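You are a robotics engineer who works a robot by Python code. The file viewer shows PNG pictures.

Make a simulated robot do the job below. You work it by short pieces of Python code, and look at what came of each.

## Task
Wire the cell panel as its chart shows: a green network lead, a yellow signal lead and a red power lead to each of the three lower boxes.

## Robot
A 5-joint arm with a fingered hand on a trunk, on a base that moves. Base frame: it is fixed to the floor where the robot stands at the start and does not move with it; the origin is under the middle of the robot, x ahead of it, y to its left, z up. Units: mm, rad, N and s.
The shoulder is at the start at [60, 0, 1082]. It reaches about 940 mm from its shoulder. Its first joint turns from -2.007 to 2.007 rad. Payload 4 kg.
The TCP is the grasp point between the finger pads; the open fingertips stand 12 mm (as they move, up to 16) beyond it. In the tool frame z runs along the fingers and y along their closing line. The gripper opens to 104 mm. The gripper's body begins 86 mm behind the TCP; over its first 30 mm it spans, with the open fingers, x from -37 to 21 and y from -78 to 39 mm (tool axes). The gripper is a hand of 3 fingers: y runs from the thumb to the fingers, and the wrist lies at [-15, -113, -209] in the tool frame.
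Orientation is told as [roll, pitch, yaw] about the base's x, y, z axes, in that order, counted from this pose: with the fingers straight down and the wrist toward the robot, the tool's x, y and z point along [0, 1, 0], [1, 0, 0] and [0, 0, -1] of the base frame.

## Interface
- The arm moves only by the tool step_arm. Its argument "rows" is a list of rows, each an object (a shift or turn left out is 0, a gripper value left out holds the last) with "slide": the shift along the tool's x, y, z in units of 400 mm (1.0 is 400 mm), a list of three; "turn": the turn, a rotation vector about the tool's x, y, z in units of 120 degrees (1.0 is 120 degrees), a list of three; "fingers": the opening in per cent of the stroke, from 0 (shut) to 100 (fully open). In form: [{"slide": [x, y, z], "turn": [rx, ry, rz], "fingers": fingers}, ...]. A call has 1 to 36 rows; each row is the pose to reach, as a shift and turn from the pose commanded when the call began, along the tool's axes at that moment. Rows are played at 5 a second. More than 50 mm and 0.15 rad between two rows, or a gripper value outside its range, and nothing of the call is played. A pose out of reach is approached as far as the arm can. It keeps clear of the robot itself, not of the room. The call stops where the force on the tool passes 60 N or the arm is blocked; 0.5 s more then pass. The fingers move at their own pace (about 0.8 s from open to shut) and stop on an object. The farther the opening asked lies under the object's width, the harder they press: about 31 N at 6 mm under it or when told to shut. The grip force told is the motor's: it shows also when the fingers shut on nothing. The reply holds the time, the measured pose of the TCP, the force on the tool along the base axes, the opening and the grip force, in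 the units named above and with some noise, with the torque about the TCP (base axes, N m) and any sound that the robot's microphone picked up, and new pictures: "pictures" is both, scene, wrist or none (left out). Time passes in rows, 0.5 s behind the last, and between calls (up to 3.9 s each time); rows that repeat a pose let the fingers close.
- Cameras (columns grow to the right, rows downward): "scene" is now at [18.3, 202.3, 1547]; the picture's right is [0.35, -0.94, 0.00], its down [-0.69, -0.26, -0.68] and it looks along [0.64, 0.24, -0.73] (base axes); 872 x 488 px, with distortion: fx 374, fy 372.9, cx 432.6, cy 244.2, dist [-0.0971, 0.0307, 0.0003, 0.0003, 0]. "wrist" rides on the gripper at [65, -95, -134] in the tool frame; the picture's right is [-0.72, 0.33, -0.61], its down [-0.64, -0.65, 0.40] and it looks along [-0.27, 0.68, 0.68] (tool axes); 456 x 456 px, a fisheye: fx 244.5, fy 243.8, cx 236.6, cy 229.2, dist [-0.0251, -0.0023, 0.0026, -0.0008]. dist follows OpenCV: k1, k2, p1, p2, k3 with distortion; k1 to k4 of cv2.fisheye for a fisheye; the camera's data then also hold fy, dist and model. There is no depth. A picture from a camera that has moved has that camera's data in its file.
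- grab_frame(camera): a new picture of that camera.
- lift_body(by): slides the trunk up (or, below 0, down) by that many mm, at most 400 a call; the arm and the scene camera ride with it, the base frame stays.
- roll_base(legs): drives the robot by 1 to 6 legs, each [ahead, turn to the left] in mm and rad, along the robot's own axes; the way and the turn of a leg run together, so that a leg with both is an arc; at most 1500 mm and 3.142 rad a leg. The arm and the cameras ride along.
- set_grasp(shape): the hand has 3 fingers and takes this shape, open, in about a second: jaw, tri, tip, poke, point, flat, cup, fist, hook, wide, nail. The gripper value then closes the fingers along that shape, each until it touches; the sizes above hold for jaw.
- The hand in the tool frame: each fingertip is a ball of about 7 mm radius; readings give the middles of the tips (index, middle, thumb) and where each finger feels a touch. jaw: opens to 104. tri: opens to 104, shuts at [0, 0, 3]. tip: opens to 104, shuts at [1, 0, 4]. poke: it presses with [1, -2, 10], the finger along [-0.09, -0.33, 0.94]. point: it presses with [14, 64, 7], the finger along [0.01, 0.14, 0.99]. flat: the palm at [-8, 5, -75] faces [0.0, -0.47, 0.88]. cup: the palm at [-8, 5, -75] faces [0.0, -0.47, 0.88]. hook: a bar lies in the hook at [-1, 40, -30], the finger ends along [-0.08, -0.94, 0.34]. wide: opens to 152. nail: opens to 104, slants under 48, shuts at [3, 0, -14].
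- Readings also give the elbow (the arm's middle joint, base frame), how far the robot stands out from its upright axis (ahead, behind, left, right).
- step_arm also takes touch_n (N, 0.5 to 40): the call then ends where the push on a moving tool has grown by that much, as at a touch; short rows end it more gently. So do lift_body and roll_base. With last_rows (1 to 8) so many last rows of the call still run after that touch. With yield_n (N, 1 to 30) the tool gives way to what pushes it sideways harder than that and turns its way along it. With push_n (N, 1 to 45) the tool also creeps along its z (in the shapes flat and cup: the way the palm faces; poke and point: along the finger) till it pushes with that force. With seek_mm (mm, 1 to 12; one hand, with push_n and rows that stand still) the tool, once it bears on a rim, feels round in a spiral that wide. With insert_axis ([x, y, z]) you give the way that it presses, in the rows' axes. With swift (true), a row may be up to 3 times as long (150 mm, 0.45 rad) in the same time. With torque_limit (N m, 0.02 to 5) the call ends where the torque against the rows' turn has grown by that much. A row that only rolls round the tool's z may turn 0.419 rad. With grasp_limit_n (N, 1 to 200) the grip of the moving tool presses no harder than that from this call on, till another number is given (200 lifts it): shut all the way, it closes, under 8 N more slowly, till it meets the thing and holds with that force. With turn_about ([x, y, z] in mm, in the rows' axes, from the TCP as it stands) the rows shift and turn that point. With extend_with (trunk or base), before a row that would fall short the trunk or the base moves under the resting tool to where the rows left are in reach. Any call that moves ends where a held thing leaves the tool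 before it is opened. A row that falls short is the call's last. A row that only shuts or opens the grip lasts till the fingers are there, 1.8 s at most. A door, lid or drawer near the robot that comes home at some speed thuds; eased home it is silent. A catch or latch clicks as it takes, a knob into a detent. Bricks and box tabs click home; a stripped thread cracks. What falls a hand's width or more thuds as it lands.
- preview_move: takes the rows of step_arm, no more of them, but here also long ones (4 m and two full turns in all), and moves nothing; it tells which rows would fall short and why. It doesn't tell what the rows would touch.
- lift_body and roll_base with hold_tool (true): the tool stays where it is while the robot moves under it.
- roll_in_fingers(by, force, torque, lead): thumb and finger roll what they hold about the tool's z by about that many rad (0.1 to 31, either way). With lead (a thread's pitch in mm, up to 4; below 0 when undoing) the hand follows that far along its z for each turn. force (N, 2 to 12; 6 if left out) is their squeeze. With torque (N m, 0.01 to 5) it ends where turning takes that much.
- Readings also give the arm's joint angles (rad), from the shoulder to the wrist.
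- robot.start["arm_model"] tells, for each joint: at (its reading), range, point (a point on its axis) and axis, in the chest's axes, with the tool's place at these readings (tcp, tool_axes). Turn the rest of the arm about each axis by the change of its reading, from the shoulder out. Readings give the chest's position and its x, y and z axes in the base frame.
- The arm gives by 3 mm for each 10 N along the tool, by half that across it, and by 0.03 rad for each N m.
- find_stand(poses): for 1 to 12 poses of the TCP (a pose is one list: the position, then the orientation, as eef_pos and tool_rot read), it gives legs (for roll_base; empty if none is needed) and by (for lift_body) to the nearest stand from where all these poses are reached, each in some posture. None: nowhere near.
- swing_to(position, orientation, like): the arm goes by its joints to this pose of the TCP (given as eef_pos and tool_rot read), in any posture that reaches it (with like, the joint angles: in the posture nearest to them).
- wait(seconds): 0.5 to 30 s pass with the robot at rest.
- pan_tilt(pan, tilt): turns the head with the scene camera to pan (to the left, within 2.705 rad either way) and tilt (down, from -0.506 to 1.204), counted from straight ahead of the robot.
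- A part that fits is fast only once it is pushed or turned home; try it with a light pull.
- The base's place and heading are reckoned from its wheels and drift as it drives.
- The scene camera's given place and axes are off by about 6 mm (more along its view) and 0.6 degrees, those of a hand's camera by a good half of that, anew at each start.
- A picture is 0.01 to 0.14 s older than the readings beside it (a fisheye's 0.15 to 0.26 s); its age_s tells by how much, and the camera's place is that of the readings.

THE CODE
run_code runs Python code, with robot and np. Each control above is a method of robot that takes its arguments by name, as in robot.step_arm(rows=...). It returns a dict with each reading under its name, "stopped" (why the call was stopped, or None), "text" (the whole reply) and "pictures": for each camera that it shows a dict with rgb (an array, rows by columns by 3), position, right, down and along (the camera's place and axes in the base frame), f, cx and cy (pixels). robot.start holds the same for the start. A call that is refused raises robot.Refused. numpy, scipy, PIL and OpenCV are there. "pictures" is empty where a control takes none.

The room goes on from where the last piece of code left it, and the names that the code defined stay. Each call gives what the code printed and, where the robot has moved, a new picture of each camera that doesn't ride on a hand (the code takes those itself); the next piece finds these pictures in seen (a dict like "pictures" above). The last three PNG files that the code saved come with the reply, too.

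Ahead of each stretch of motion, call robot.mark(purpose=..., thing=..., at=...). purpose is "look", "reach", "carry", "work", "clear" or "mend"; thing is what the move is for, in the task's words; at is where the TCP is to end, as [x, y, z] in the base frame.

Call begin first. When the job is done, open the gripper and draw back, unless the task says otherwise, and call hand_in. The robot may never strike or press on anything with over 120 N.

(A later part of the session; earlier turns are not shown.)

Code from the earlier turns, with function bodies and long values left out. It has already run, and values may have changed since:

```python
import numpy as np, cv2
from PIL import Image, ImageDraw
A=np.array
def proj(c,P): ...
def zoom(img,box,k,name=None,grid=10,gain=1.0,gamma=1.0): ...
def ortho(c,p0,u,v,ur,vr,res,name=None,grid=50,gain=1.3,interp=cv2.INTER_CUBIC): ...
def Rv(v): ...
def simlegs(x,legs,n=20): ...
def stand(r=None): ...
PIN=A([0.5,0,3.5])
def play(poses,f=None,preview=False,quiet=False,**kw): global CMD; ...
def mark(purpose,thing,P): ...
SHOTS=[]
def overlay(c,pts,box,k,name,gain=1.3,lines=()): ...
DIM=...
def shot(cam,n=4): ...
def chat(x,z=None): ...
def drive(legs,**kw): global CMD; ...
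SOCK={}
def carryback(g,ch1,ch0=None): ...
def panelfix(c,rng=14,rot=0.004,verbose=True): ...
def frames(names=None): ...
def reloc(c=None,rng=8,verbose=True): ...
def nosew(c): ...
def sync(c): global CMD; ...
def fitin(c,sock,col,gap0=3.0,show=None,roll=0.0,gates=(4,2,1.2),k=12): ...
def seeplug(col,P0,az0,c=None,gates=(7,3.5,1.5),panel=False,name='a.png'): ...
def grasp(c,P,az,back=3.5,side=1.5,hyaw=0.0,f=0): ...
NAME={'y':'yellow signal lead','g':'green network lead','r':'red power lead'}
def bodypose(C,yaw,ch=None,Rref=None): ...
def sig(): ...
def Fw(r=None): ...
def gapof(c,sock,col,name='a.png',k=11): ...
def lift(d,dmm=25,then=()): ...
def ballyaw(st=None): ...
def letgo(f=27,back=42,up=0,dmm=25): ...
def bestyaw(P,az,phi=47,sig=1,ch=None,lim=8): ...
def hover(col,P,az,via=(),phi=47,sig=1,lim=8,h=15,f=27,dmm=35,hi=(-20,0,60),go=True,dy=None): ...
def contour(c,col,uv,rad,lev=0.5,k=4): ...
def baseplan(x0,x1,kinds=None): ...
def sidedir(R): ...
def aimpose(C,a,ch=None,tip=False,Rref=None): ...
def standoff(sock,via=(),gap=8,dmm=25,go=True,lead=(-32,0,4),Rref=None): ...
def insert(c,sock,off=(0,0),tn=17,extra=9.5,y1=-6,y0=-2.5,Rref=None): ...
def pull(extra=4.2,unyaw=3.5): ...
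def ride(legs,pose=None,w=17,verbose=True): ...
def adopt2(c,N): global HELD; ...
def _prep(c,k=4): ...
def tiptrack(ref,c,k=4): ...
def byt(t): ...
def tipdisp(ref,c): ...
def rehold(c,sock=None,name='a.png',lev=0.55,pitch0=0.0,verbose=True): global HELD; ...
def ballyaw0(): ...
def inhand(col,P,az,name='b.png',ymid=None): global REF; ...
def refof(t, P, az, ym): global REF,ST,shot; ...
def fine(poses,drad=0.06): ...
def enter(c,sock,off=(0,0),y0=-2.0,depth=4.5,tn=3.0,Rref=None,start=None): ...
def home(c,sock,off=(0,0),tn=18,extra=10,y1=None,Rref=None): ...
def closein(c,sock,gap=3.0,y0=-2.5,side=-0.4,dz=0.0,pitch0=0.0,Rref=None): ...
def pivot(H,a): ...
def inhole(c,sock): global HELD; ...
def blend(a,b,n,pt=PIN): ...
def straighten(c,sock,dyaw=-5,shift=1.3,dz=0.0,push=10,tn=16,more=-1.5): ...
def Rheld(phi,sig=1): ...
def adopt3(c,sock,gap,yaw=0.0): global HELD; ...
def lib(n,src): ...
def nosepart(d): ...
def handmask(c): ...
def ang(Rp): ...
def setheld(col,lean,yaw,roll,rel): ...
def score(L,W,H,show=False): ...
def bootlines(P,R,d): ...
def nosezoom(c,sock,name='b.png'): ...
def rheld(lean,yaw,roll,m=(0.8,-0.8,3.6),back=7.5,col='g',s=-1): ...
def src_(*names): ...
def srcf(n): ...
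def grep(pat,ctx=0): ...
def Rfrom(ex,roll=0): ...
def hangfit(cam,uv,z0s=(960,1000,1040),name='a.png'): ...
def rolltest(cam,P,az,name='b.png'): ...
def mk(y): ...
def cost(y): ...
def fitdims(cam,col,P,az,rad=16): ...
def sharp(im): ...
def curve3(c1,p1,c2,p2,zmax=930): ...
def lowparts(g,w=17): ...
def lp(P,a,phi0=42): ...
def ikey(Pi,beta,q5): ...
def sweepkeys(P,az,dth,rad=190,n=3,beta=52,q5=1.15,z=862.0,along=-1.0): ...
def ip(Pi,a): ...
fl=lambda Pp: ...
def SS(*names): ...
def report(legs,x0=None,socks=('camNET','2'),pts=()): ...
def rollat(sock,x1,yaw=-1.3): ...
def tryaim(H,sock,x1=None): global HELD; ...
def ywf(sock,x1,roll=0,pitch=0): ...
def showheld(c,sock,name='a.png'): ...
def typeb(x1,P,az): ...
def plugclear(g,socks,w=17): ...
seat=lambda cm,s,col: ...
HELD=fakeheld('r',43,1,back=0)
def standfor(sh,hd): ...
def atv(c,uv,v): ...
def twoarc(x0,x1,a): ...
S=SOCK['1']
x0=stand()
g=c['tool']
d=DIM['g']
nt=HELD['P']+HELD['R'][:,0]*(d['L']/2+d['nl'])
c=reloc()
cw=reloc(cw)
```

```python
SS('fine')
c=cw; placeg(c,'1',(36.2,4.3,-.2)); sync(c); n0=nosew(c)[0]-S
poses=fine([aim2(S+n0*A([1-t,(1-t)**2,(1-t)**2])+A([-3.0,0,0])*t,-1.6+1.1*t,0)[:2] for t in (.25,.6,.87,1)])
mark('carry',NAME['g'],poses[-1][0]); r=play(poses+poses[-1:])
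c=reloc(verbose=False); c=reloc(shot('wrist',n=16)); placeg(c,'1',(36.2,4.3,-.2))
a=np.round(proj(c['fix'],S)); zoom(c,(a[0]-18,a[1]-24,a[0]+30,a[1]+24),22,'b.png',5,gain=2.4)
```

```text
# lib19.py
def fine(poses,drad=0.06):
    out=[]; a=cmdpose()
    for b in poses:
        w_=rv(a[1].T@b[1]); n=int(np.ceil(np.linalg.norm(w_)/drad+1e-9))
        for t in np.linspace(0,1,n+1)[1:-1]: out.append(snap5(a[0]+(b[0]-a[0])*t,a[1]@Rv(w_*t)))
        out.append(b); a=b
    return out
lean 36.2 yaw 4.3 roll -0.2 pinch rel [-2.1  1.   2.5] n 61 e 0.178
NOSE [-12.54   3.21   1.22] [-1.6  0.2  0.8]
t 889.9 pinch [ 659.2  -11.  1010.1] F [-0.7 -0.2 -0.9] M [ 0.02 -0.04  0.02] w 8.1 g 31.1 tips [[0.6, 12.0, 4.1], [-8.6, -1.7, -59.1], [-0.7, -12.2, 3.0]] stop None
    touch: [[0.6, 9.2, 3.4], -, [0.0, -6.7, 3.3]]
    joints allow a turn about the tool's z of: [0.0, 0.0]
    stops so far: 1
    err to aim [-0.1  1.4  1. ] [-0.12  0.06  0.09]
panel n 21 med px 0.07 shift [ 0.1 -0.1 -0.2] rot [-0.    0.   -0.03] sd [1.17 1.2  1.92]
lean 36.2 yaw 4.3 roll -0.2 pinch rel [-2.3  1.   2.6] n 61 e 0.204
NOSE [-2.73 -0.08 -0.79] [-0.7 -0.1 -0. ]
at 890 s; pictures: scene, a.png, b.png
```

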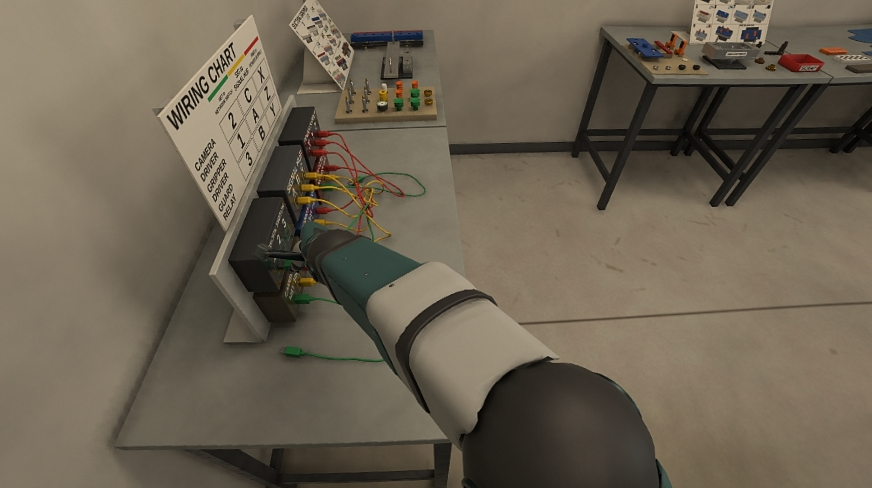

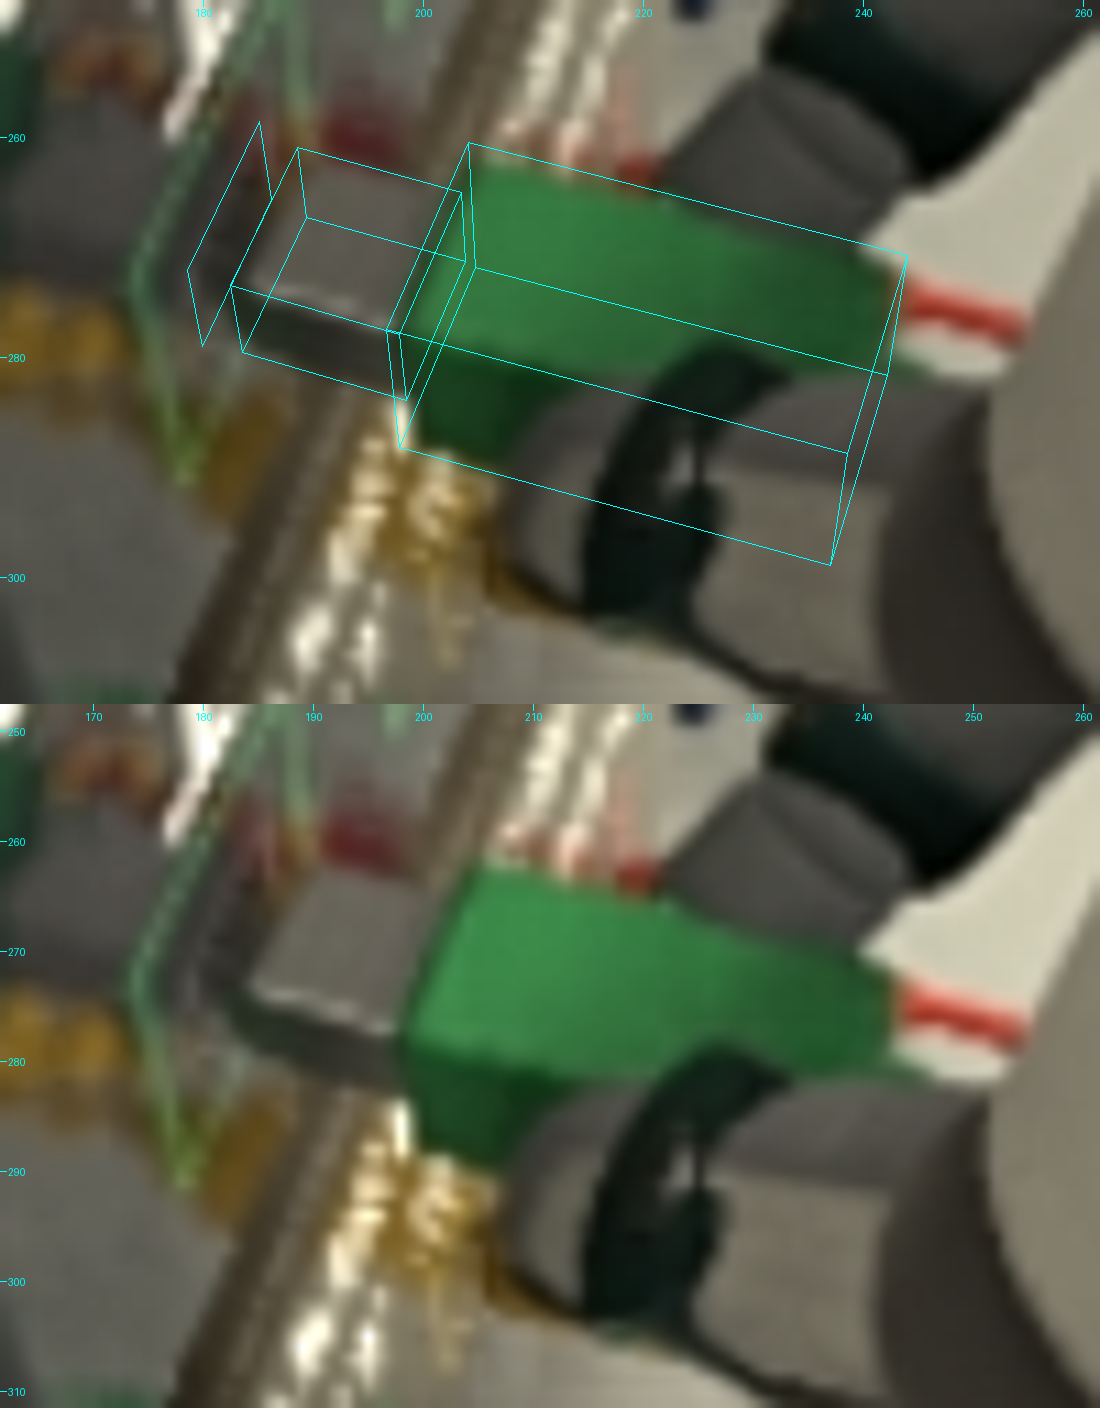

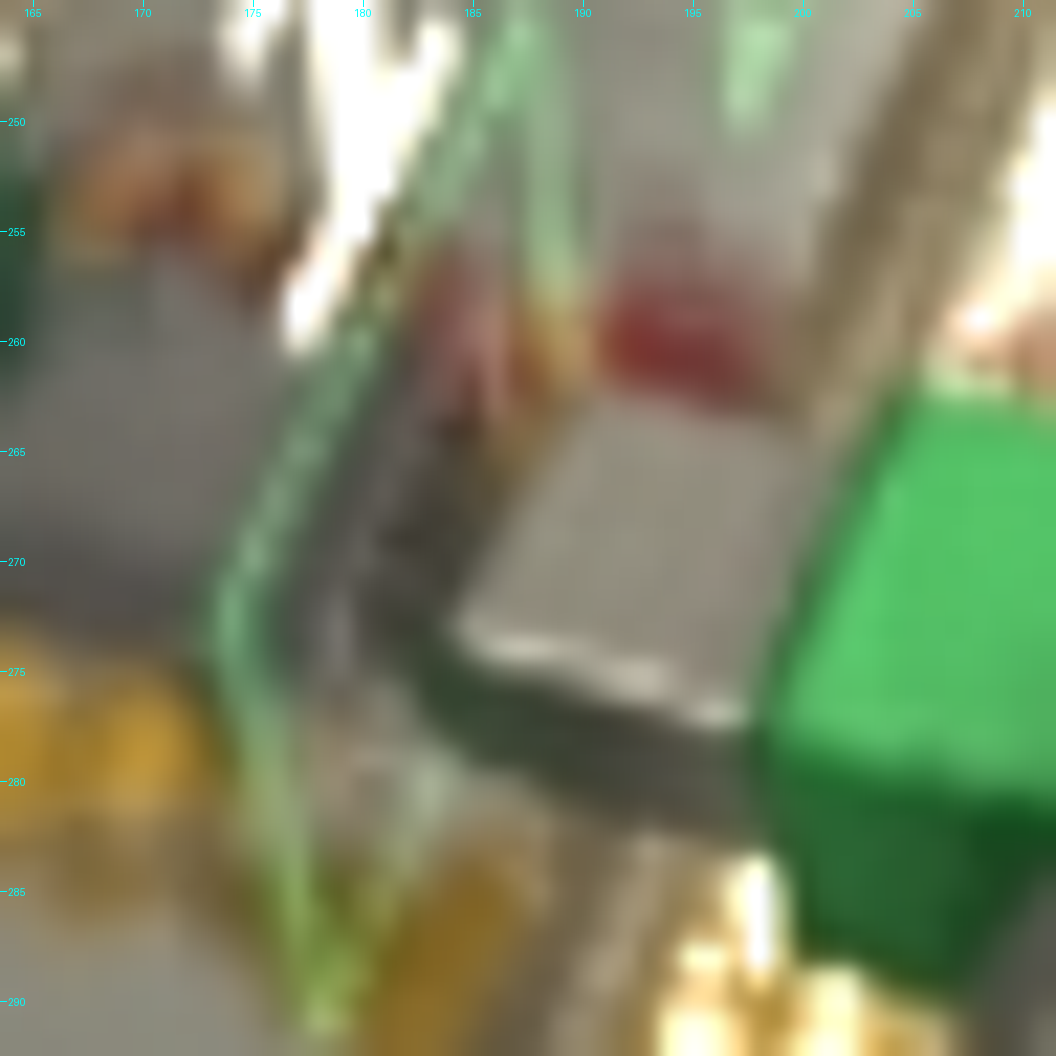

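```python
best=[]
Pt=A([[691,v,z] for v in (15,-56,-128) for z in (990,1020,1055)],float)
for i,s in enumerate(SHOTS):
    if s['model']!='fisheye' or 'fix' not in s or 'tool' not in s: continue
    f=s['fix']; uv=proj(f,Pt); d=Pt-f['position']; cosang=(d@f['along'])/np.linalg.norm(d,axis=1)
    if cosang.min()<.55 or np.linalg.norm(uv-[228,228],axis=1).max()>235 or uv.min()<3 or uv.max()>452: continue
    if ((uv[:,0]>215)&(uv[:,1]>175)).any(): continue
    J=np.stack([proj(f,Pt+[0,1,0])-uv,proj(f,Pt+[0,0,1])-uv],2); res=np.linalg.svd(J)[1][:,1]
    best.append((round(float(res.min()),2),round(float(res.mean()),2),i,round(s['st']['clock']),f['position'].round().tolist()))
best.sort(reverse=True); print(len(SHOTS),len(best)); [print(b) for b in best[:25]]
```

```text
487 20
(0.47, 0.66, 438, 816, [546.0, -22.0, 1199.0])
(0.47, 0.66, 437, 816, [546.0, -22.0, 1199.0])
(0.42, 0.9, 371, 720, [591.0, 95.0, 1022.0])
(0.42, 0.9, 370, 720, [591.0, 95.0, 1022.0])
(0.41, 0.97, 359, 710, [604.0, 85.0, 1029.0])
(0.41, 0.97, 358, 710, [604.0, 85.0, 1029.0])
(0.41, 0.96, 361, 711, [600.0, 86.0, 1029.0])
(0.41, 0.96, 360, 711, [600.0, 86.0, 1029.0])
(0.41, 0.92, 367, 717, [596.0, 92.0, 1020.0])
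(0.41, 0.92, 366, 717, [596.0, 92.0, 1020.0])
(0.41, 0.91, 355, 707, [594.0, 94.0, 1020.0])
(0.41, 0.91, 354, 707, [594.0, 94.0, 1020.0])
(0.4, 0.95, 357, 708, [603.0, 87.0, 1028.0])
(0.4, 0.95, 356, 708, [603.0, 87.0, 1028.0])
(0.4, 0.91, 369, 719, [597.0, 93.0, 1022.0])
(0.4, 0.91, 368, 719, [597.0, 93.0, 1022.0])
(0.3, 0.43, 332, 684, [483.0, 213.0, 1139.0])
(0.22, 0.39, 340, 695, [590.0, 184.0, 1081.0])
(0.14, 0.17, 97, 231, [437.0, -591.0, 932.0])
(0.13, 0.17, 99, 234, [441.0, -589.0, 909.0])
at 890 s; pictures: none, as the robot has not moved
```

```python
lib(81,'''
OV=np.arange(28,-140,-.5); OZ=np.arange(1072,860,-.5)
OG=np.stack([np.full((len(OZ),len(OV)),691.),*np.meshgrid(OV,OZ)],-1)
def ortho(cam):
    uv=proj(cam,OG.reshape(-1,3)).reshape(len(OZ),len(OV),2).astype(np.float32)
    return cv2.remap(np.asarray(cam['rgb'],np.float32),uv[...,0],uv[...,1],cv2.INTER_CUBIC)
''')
ims=[ortho(SHOTS[i]['fix']) for i in (438,371,359,332)]+[ortho(c['fix'])]
Image.fromarray(np.clip(np.concatenate(ims,1)*1.3,0,255).astype(np.uint8)).save('a.png')
for i in (438,371,359,332): panelfix(SHOTS[i]['fix'],0)
```

```text
panel n 123 med px 0.05 shift [ 0.1 -0.   0.1] rot [0.01 0.04 0.  ] sd [0.52 0.43 0.45]
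panel n 155 med px 0.04 shift [ 0. -0.  0.] rot [ 0.    0.01 -0.  ] sd [0.23 0.15 0.16]
panel n 144 med px 0.05 shift [ 0. -0.  0.] rot [0.01 0.01 0.  ] sd [0.24 0.15 0.15]
panel n 67 med px 0.06 shift [ 0.5  0.2 -0.1] rot [-0.04  0.04 -0.07] sd [1.42 1.49 0.86]
at 890 s; pictures: a.png
```

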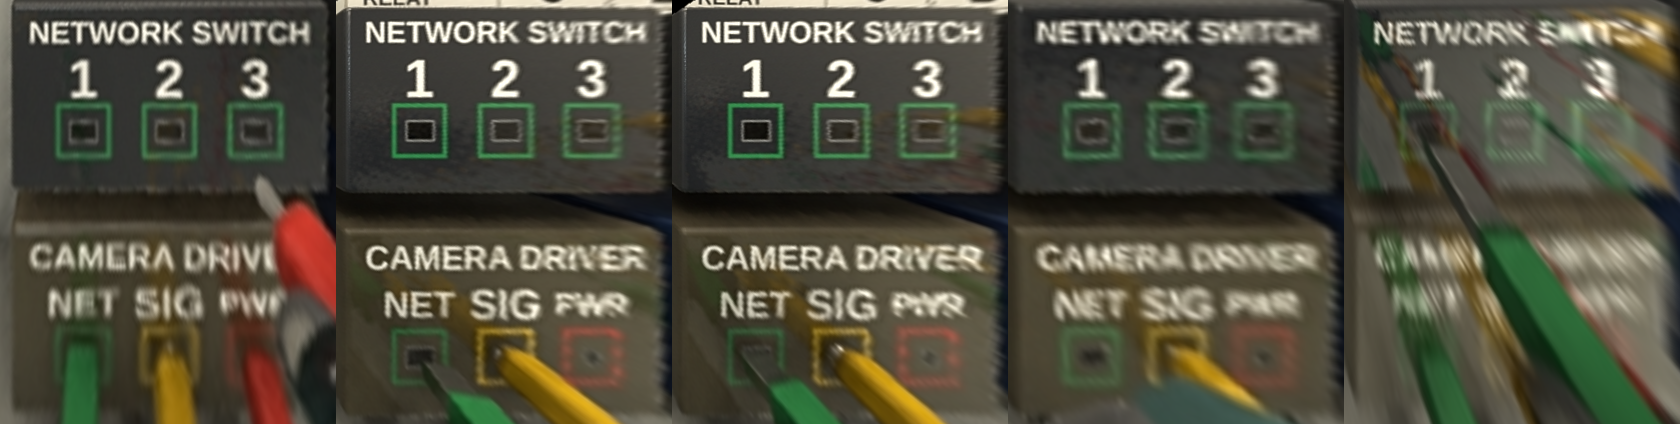

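```python
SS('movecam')
lib(82,'''
TPL=np.mean([ortho(SHOTS[i]['fix']).min(2) for i in (354,355,356,357,358,359,360,361,366,367,368,369,370,371)],0).astype(np.float32)
TPL=np.clip(TPL-cv2.GaussianBlur(cv2.morphologyEx(TPL,cv2.MORPH_OPEN,np.ones((15,15),np.uint8)),(0,0),4),0,None)
TREG=[((17,-130),(1046,1065)),((-3,-110),(1021,1044)),((17,-130),(934,953)),((8,-122),(910,930))]
def textfix(cam,regs=(0,1,2,3),rot=.004,verbose=True,name=None,mask=None,blur=.55):
    """refine a wrist camera on the white lettering of the two left boxes"""
    im=np.asarray(cam['rgb'],np.float32).min(2); yy,xx=np.mgrid[:456,:456]
    P=onplane(cam,np.stack([xx.ravel(),yy.ravel()],1),[691,0,0],[1,0,0.]).reshape(456,456,3); lab=np.full((456,456),-1)
    fr=((P-cam['position'])@cam['along']>0)&(np.hypot(xx-228,yy-228)<245)
    for k in regs:
        (v1,v0),(z0,z1)=TREG[k]; lab[fr&(P[...,1]<v1)&(P[...,1]>v0)&(P[...,2]>z0)&(P[...,2]<z1)]=k
    lab[(xx>180)&(yy>256)&(yy<292+(xx-180)*.5)&(xx>196-(292-yy)*.9)]=-1; lab[(xx>218)&(yy>170)]=-1
    if mask is not None: lab[mask]=-1
    ys,xs=np.nonzero(lab>=0); y0,y1,x0,x1=max(ys.min()-8,0),ys.max()+9,max(xs.min()-8,0),xs.max()+9
    sub=im[y0:y1,x0:x1]; L=lab[y0:y1,x0:x1]; H,W=sub.shape; gy,gx=np.mgrid[:H*3,:W*3]
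    D=ray(cam,np.stack([(gx.ravel()-1)/3+x0,(gy.ravel()-1)/3+y0],1))@camR(cam)
    hp=lambda a:cv2.GaussianBlur(a,(0,0),.6)-cv2.GaussianBlur(a,(0,0),2.2); I=hp(sub)
    def render(x):
        k=movecam(cam,x); d=D@camR(k).T; t=(691-k['position'][0])/np.maximum(d[:,0],1e-3)
        U=((OV[0]-(k['position'][1]+d[:,1]*t))*2).reshape(H*3,W*3); V=((OZ[0]-(k['position'][2]+d[:,2]*t))*2).reshape(H*3,W*3)
        T=ndi.map_coordinates(TPL,[V,U],order=1).astype(np.float32)
        return hp(cv2.GaussianBlur(T,(0,0),blur*3)[1::3,1::3])
    def f(x):
        T=render(x); out=[]
        for k in regs:
            m=L==k
            if m.sum()<30: continue
            g=(T[m]@I[m])/(T[m]@T[m]); out.append((I[m]-g*T[m])/8)
        return np.r_[np.concatenate(out),x[:3]/30,x[3:5]/rot*1.5,x[5]/.02]
    def J(x):
        h=A([.05,.05,.05,3e-4,3e-4,3e-4]); return np.stack([(f(x+np.eye(6)[i]*h[i])-f(x-np.eye(6)[i]*h[i]))/2/h[i] for i in range(6)],1)
    s=least_squares(f,np.zeros(6),J,loss='soft_l1',x_scale=[1,1,1,.005,.005,.005],max_nfev=15); x=s.x
    sd=np.sqrt(np.diag(np.linalg.inv(s.jac.T@s.jac)))
    if verbose: print('text n',len(s.fun),'rms %.1f of %.1f'%(8*s.fun.std(),I[L>=0].std()),'shift',x[:3].round(2),'rot',np.degrees(x[3:]).round(2),'sd',sd[:3].round(2))
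    if name: T=render(x); Image.fromarray(np.clip(128+np.concatenate([I*(L>=0),T*(L>=0)],1)*2.5,0,255).astype(np.uint8)).resize((W*10,H*5),Image.BICUBIC).save(name)
    return movecam(cam,x),x
def retext(c,**kw):
    """like reloc, on the lettering, for a picture that reloc has fixed"""
    cf,x=textfix(c['fix'],**kw); p,R=c['tool']; pn=cf['position']+Rv(x[3:])@(p-c['fix']['position']); Rd=Rz(x[5])
    setloc(Rd@MR,Rd@(Mt-p)+pn); c['M']=(MR.copy(),Mt.copy()); c['fix']=cf; c['tool']=(pn,Rv(x[3:])@R); return c
''')
from scipy import ndimage as ndi
import time; t0=time.time()
for regs in ((0,1,2,3),(0,1),(0,)):
    cf_,x=textfix(c['fix'],regs,name='a.png' if len(regs)==4 else None); p,R=c['tool']; N=nosew(c)[0]; print((cf_['position']+Rv(x[3:])@(N-c['fix']['position'])-S).round(2))
cf_,x=textfix(cw['fix']); N=nosew(cw)[0]; print('before',(N-S).round(2),(cf_['position']+Rv(x[3:])@(N-cw['fix']['position'])-S).round(2)); print(time.time()-t0)
```

```text
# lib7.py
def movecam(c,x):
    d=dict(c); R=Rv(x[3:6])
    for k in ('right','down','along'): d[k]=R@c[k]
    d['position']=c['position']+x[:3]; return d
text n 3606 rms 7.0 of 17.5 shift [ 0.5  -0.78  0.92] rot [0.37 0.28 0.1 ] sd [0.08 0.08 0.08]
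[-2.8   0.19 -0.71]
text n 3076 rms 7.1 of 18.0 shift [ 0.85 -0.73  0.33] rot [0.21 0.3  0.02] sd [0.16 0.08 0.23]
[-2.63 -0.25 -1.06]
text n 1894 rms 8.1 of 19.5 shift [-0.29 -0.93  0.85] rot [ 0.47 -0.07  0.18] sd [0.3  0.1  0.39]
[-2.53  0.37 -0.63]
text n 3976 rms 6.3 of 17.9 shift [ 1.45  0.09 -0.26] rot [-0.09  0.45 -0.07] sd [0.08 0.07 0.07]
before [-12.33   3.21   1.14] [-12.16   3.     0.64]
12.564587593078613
at 890 s; pictures: a.png
```

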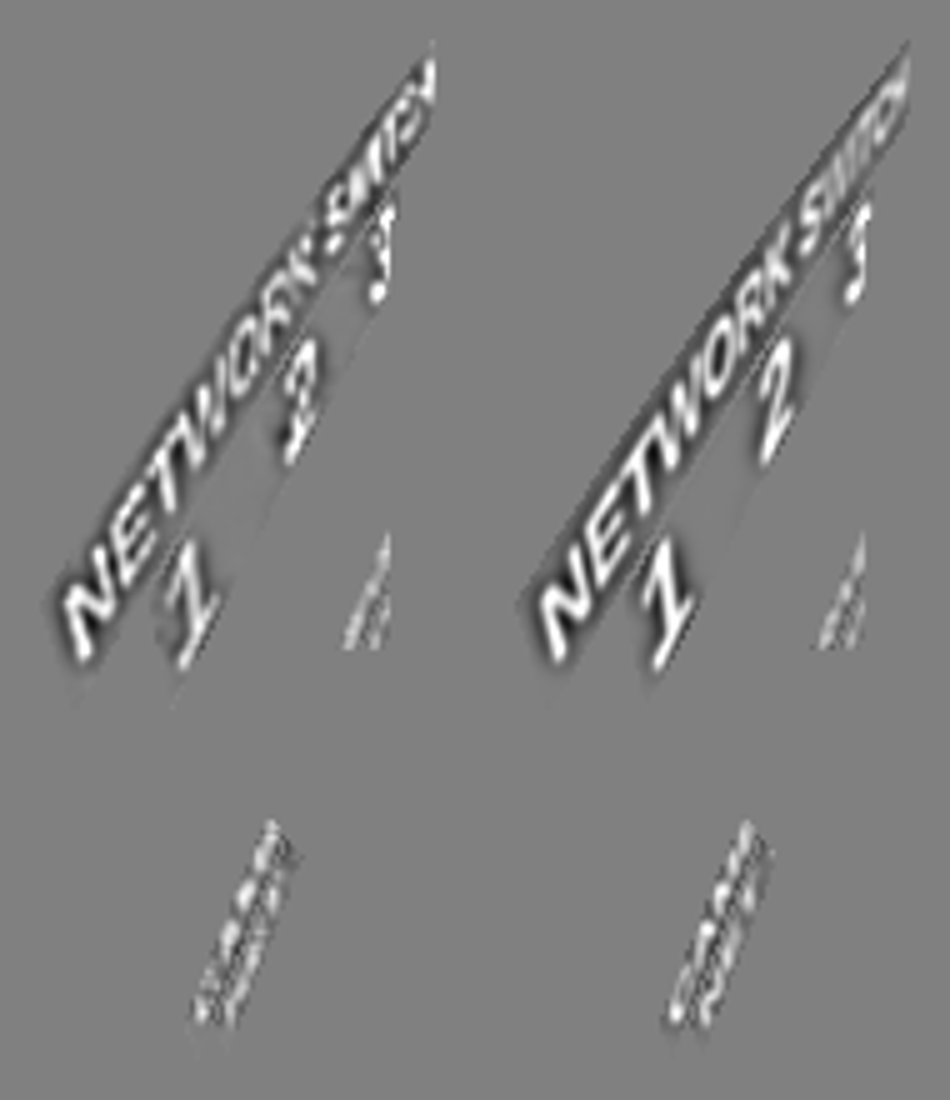

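```python
c=retext(c); mark('work',NAME['g'],S+[-17,0,3])
nudge(c,[(.4,-.1,.5,0),(1.0,-.15,.85,0)]+[(x,-.15,.85,0) for x in (1.9,2.8,3.7,4.6,5.5,6.3)],tn=4,hold=1)
c=reloc(verbose=False); c=retext(reloc(shot('wrist',n=16))); n,Rp=nosew(c); print('nose if unmoved',(n-S).round(2),ang(Rp),Fw().round(1)); showheld(c,'1')
a=np.round(proj(c['fix'],S)); zoom(c,(a[0]-18,a[1]-24,a[0]+30,a[1]+24),22,'b.png',5,gain=2.4)
```

```text
text n 3606 rms 7.0 of 17.5 shift [ 0.5  -0.78  0.92] rot [0.37 0.28 0.1 ] sd [0.08 0.08 0.08]
hand turns [ 0.2 -0.2  0.3]
t 891.8 pinch [ 662.3  -13.6 1011. ] F [-2.7 -0.2 -0.3] M [ 0.01 -0.01  0.01] w 8.0 g 30.7 tips [[0.6, 12.0, 4.1], [-8.6, -1.7, -59.1], [-0.9, -11.7, 1.7]] stop None
    touch: [[-0.6, 9.3, 3.2], -, [0.3, -6.5, 2.3]]
    joints allow a turn about the tool's z of: [0.0, 0.0]
    stops so far: 1
    err to aim [-3.3 -1.3  1.5] [-0.41 -0.22 -0.15]
panel n 14 med px 0.04 shift [-1.   0.7  1.5] rot [-0.    0.    0.33] sd [1.62 1.54 2.76]
text n 3001 rms 6.8 of 16.4 shift [ 0.84 -0.43 -0.91] rot [-0.05  0.21  0.03] sd [0.09 0.09 0.1 ]
nose if unmoved [ 3.17 -1.49  0.16] [-0.3 -0.3  0. ] [-2.7 -0.2 -0.3]
at 892 s; pictures: scene, a.png, b.png
```

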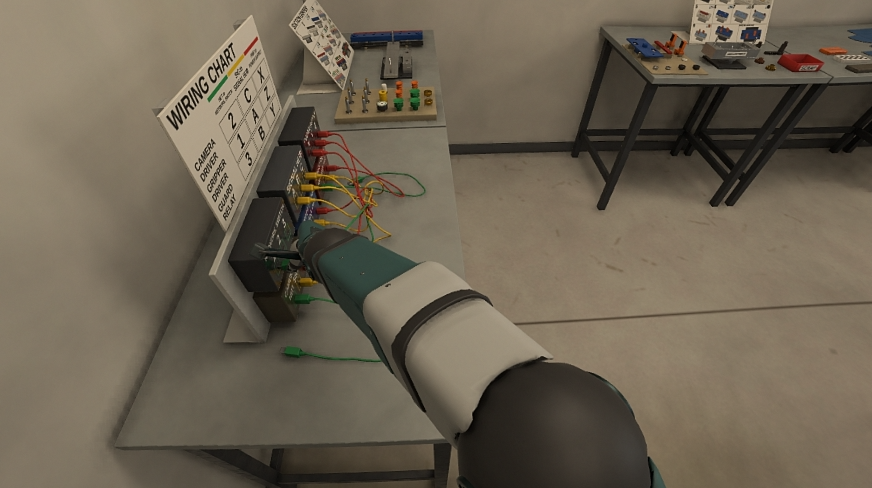

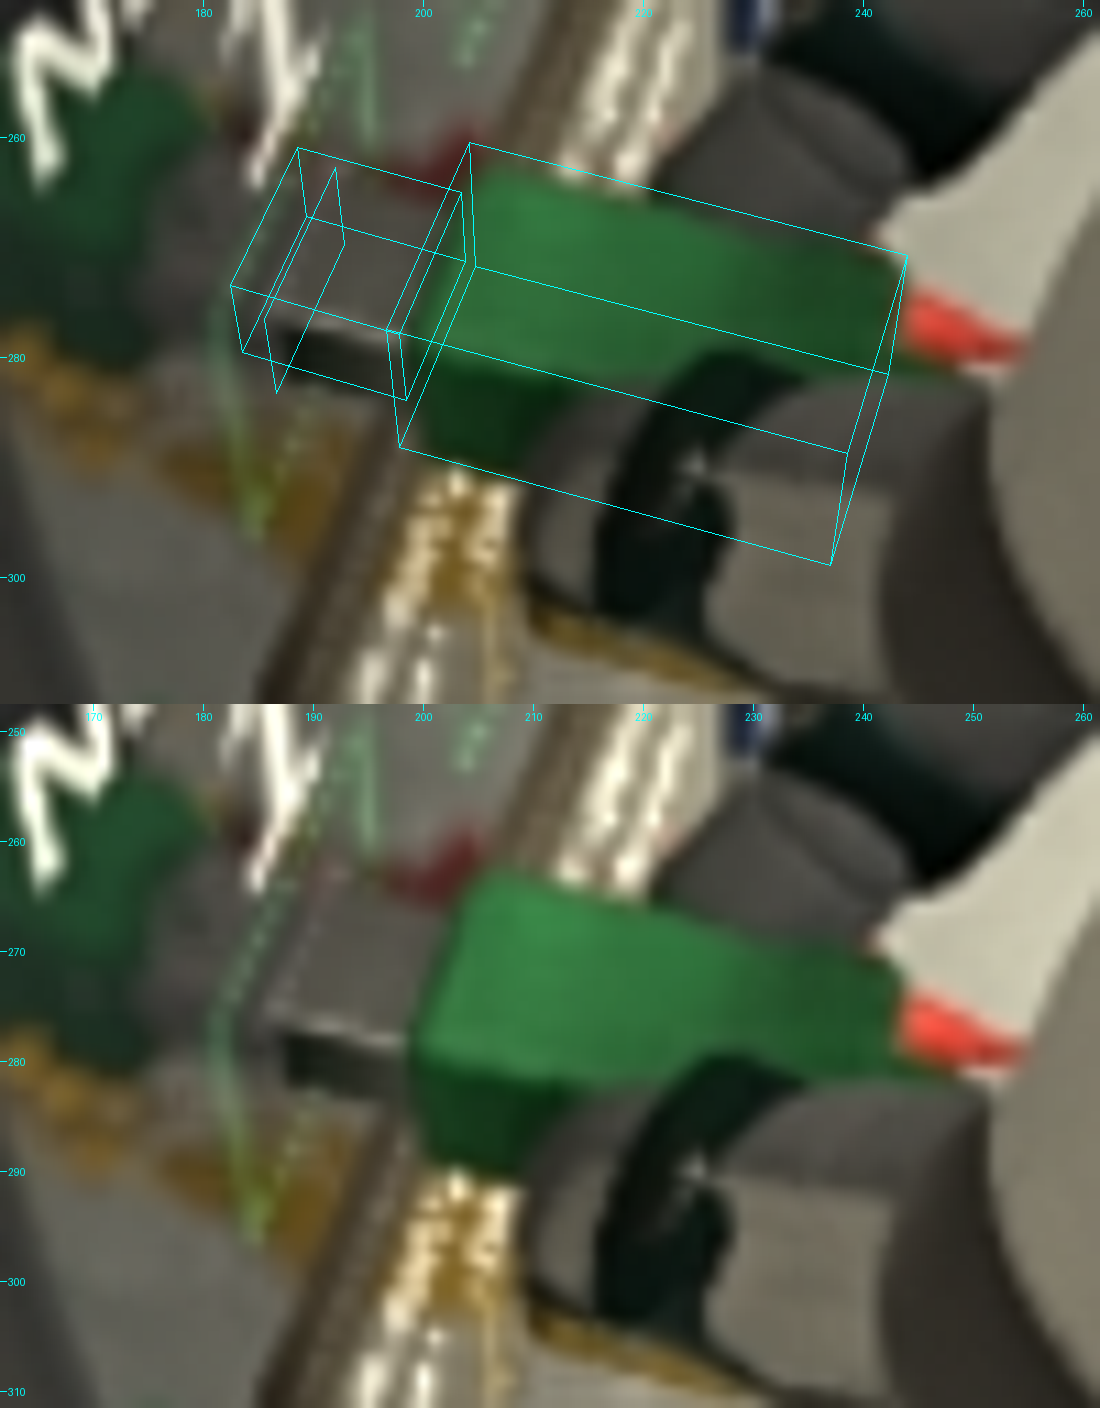

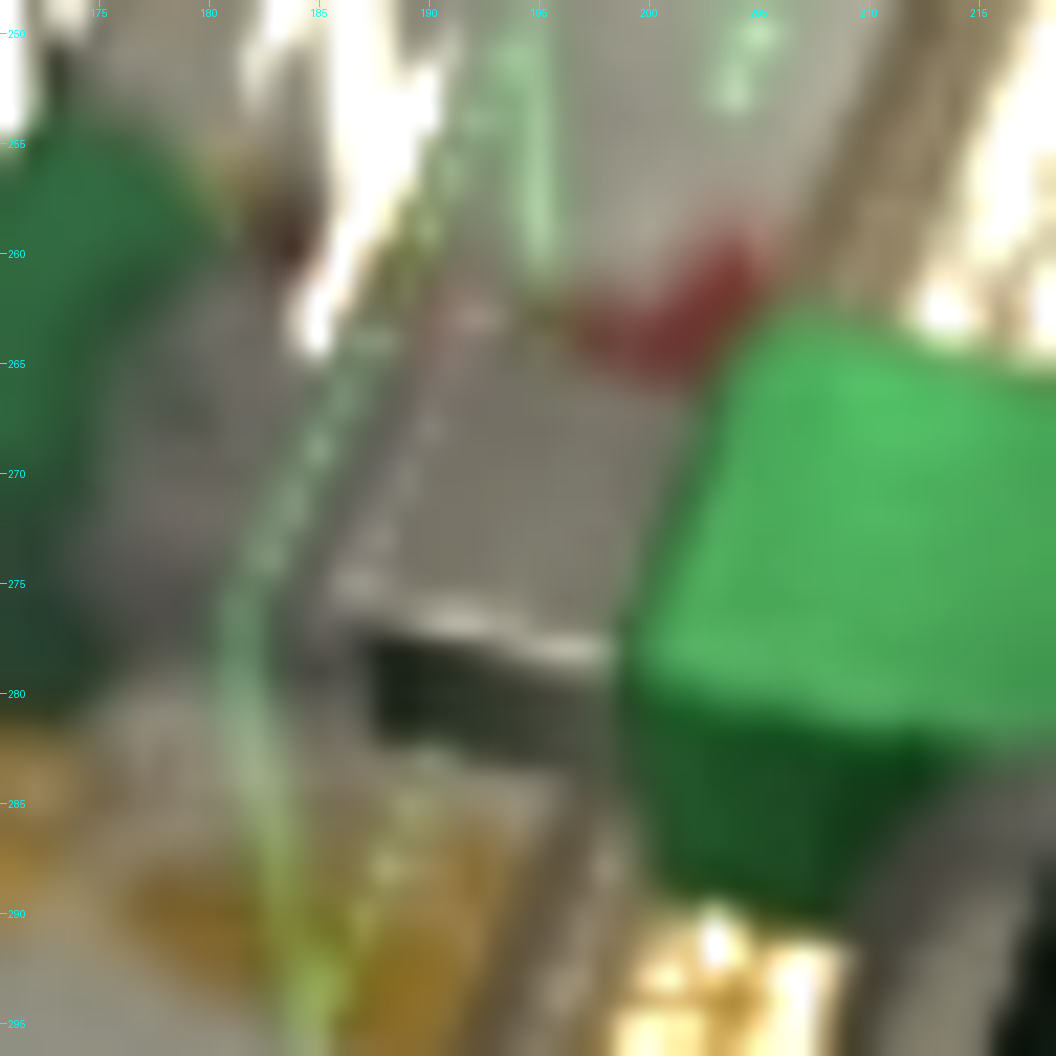

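```python
fitin(c,'1',depth=2.4,adopt=False); print(bodyfit(c).round(2)); p,R=c['tool']; print('pinch',(p+R@PIN-S).round(2))
```

```text
1 nose [ 2.3  0.1 -0.1] gap 9.5 yaw,pitch,roll [ 2.7 -1.1  0.5] n 39 e 0.15 | lean 36.2 yaw 4.3 roll -0.2 pinch rel [-2.3  0.8  2.3]
[[40.41  4.1  -0.53 41.    0.16 -1.8   1.22  3.11]
 [39.97  4.21 -0.39 40.    0.16 -1.78  1.21  3.14]
 [41.52  6.28 -0.3  38.    0.13 -1.73  1.41  2.59]]
pinch [-25.78  -0.51   2.58]
at 892 s; pictures: a.png
```

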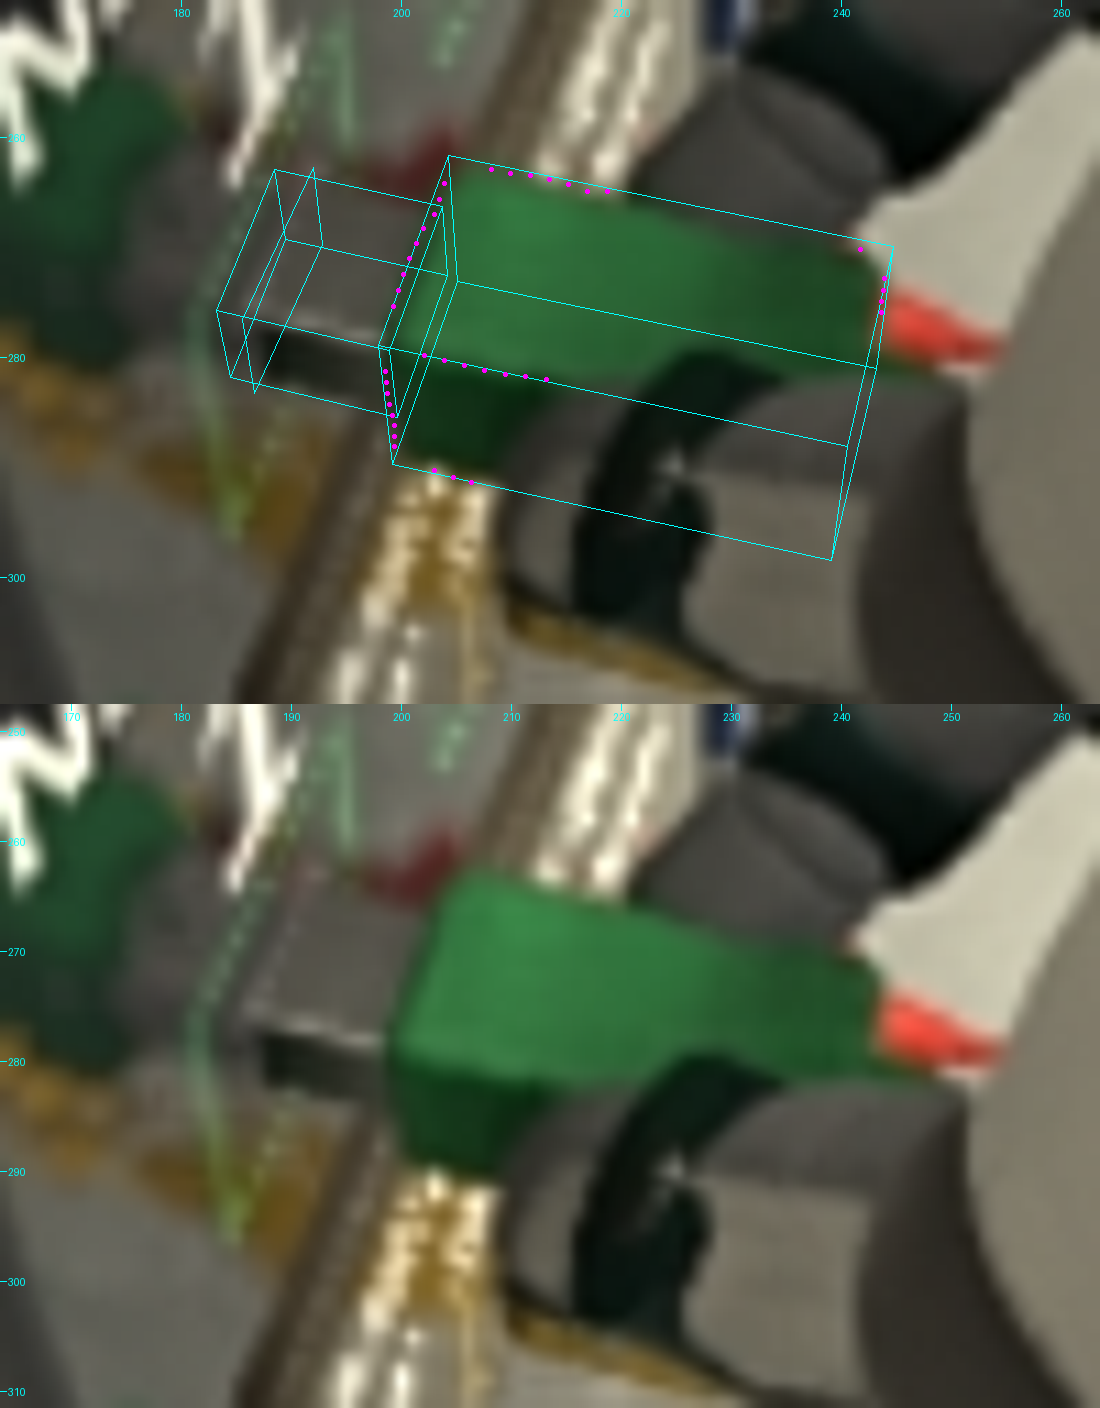

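```python
nudge(c,[(.1,.9,0,0),(.7,1.5,.1,0)]+[(x,1.7,.1,0) for x in (1.7,2.7,3.7,4.7,5.7,6.6)],tn=6,hold=1)
c=reloc(verbose=False); c=retext(reloc(shot('wrist',n=16),verbose=False)); n,Rp=nosew(c); print('nose if unmoved',(n-S).round(2),ang(Rp),Fw().round(1)); fitin(c,'1',depth=(n-S)[0]-1.5,adopt=False)
```

```text
hand turns [ 0.2 -0.3  0.5]
t 893.9 pinch [ 668.3  -12.8 1009.1] F [-8.7 -3.6  0.4] M [-0.03  0.02  0.  ] w 8.1 g 31.4 tips [[0.6, 12.0, 4.1], [-8.6, -1.7, -59.1], [-0.2, -11.1, 1.9]] stop None
    touch: [[-0.4, 8.4, 4.4], -, [0.8, -6.7, 2.4]]
    joints allow a turn about the tool's z of: [0.0, 0.0]
    stops so far: 1
    err to aim [-3.5 -0.5 -0.5] [ 0.11 -0.26 -0.38]
text n 2766 rms 7.3 of 15.4 shift [ 1.63 -0.45  1.22] rot [-0.11  0.32 -0.14] sd [0.11 0.11 0.13]
nose if unmoved [6.81 0.31 0.57] [-0.1 -0.   0.3] [-8.7 -3.6  0.4]
1 nose [ 6.4 -0.   0.1] gap 5.4 yaw,pitch,roll [0.6 1.5 0.8] n 35 e 0.16 | lean 36.2 yaw 4.3 roll -0.2 pinch rel [-2.3  0.8  2.3]
at 894 s; pictures: scene, a.png
```

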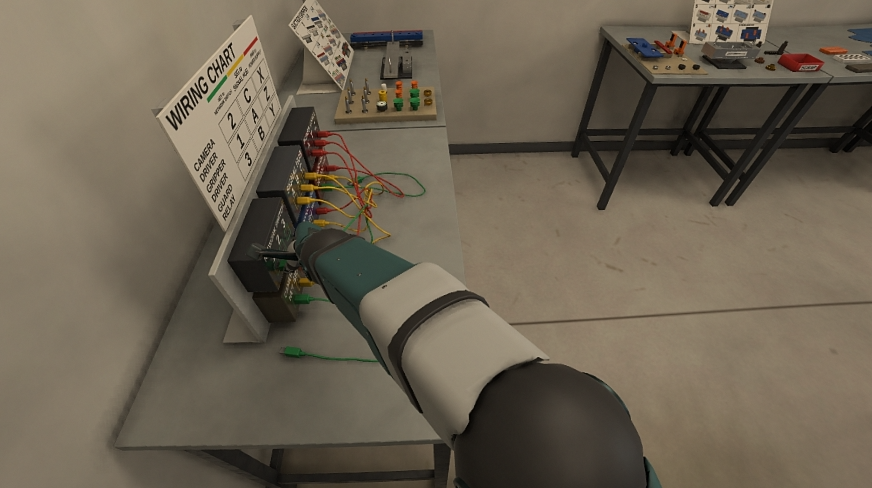

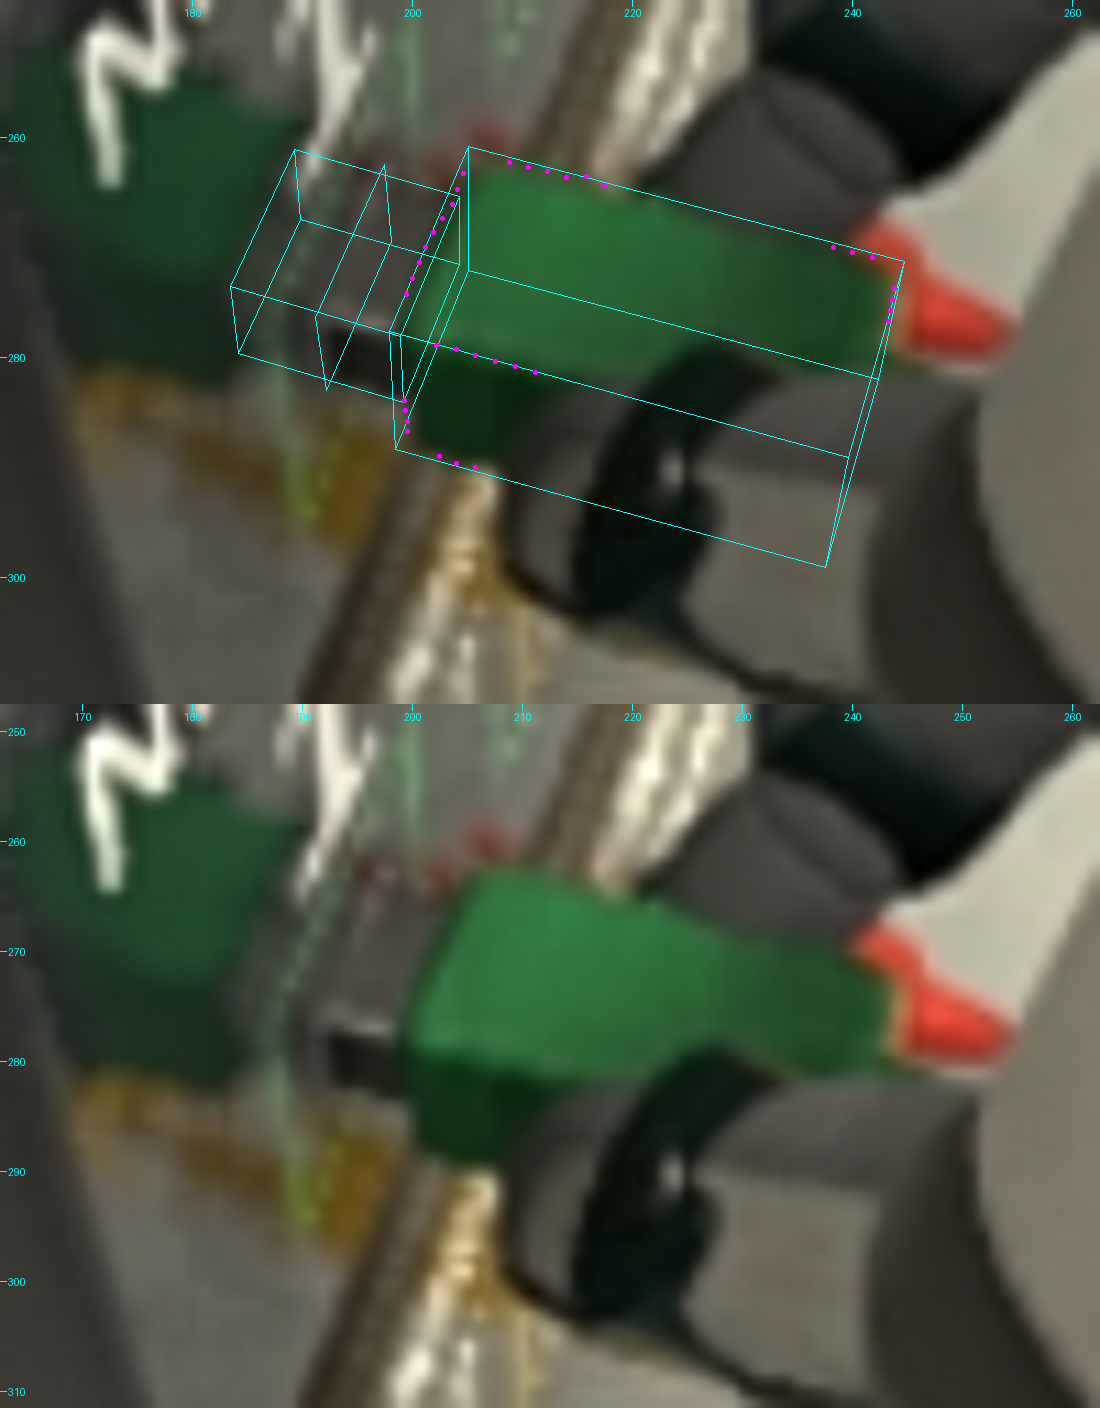

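```python
ok=nudge(c,[(0.6,0,.1,.7),(1.8,.1,.2,1.5),(3.3,.2,.2,2.2),(4.9,.2,.2,2.6),(6.5,.2,.2,2.6),(8.1,.2,.2,2.6),(9.5,.2,.2,2.6)],tn=11); print(ok)
c=reloc(verbose=False); c=retext(reloc(shot('wrist',n=12),verbose=False)); n,Rp=nosew(c); print('nose if unmoved',(n-S).round(2),ang(Rp),Fw().round(1)); fitin(c,'1',depth=(n-S)[0]-.5,adopt=False)
```

```text
hand turns [ 1.4 -2.  -1.2]
t 895.7 pinch [ 673.2  -12.7 1011. ] F [-15.3  -3.7  -0.8] M [-0.01  0.08 -0.04] w 8.0 g 31.5 tips [[0.6, 12.0, 4.1], [-8.6, -1.7, -59.1], [-1.7, -11.2, 1.5]] stop None
    touch: [[0.9, 9.8, 4.3], -, [-1.0, -7.3, 2.4]]
    joints allow a turn about the tool's z of: [0.0, 0.0]
    heard: snap
    stops so far: 1
    err to aim [-5.1 -0.6  1.1] [ 0.12 -0.07 -0.23]
True
text n 2075 rms 7.7 of 14.4 shift [ 2.6  -2.54 -1.55] rot [-0.09  0.32 -0.15] sd [0.12 0.19 0.15]
nose if unmoved [13.93 -0.71  1.33] [-1.6  1.6  1.7] [-15.3  -3.7  -0.8]
1 nose [12.2  0.   0.1] gap -0.4 yaw,pitch,roll [0.4 1.3 2. ] n 22 e 0.10 | lean 36.2 yaw 4.3 roll -0.2 pinch rel [-2.3  0.8  2.3]
at 896 s; pictures: scene, a.png
```

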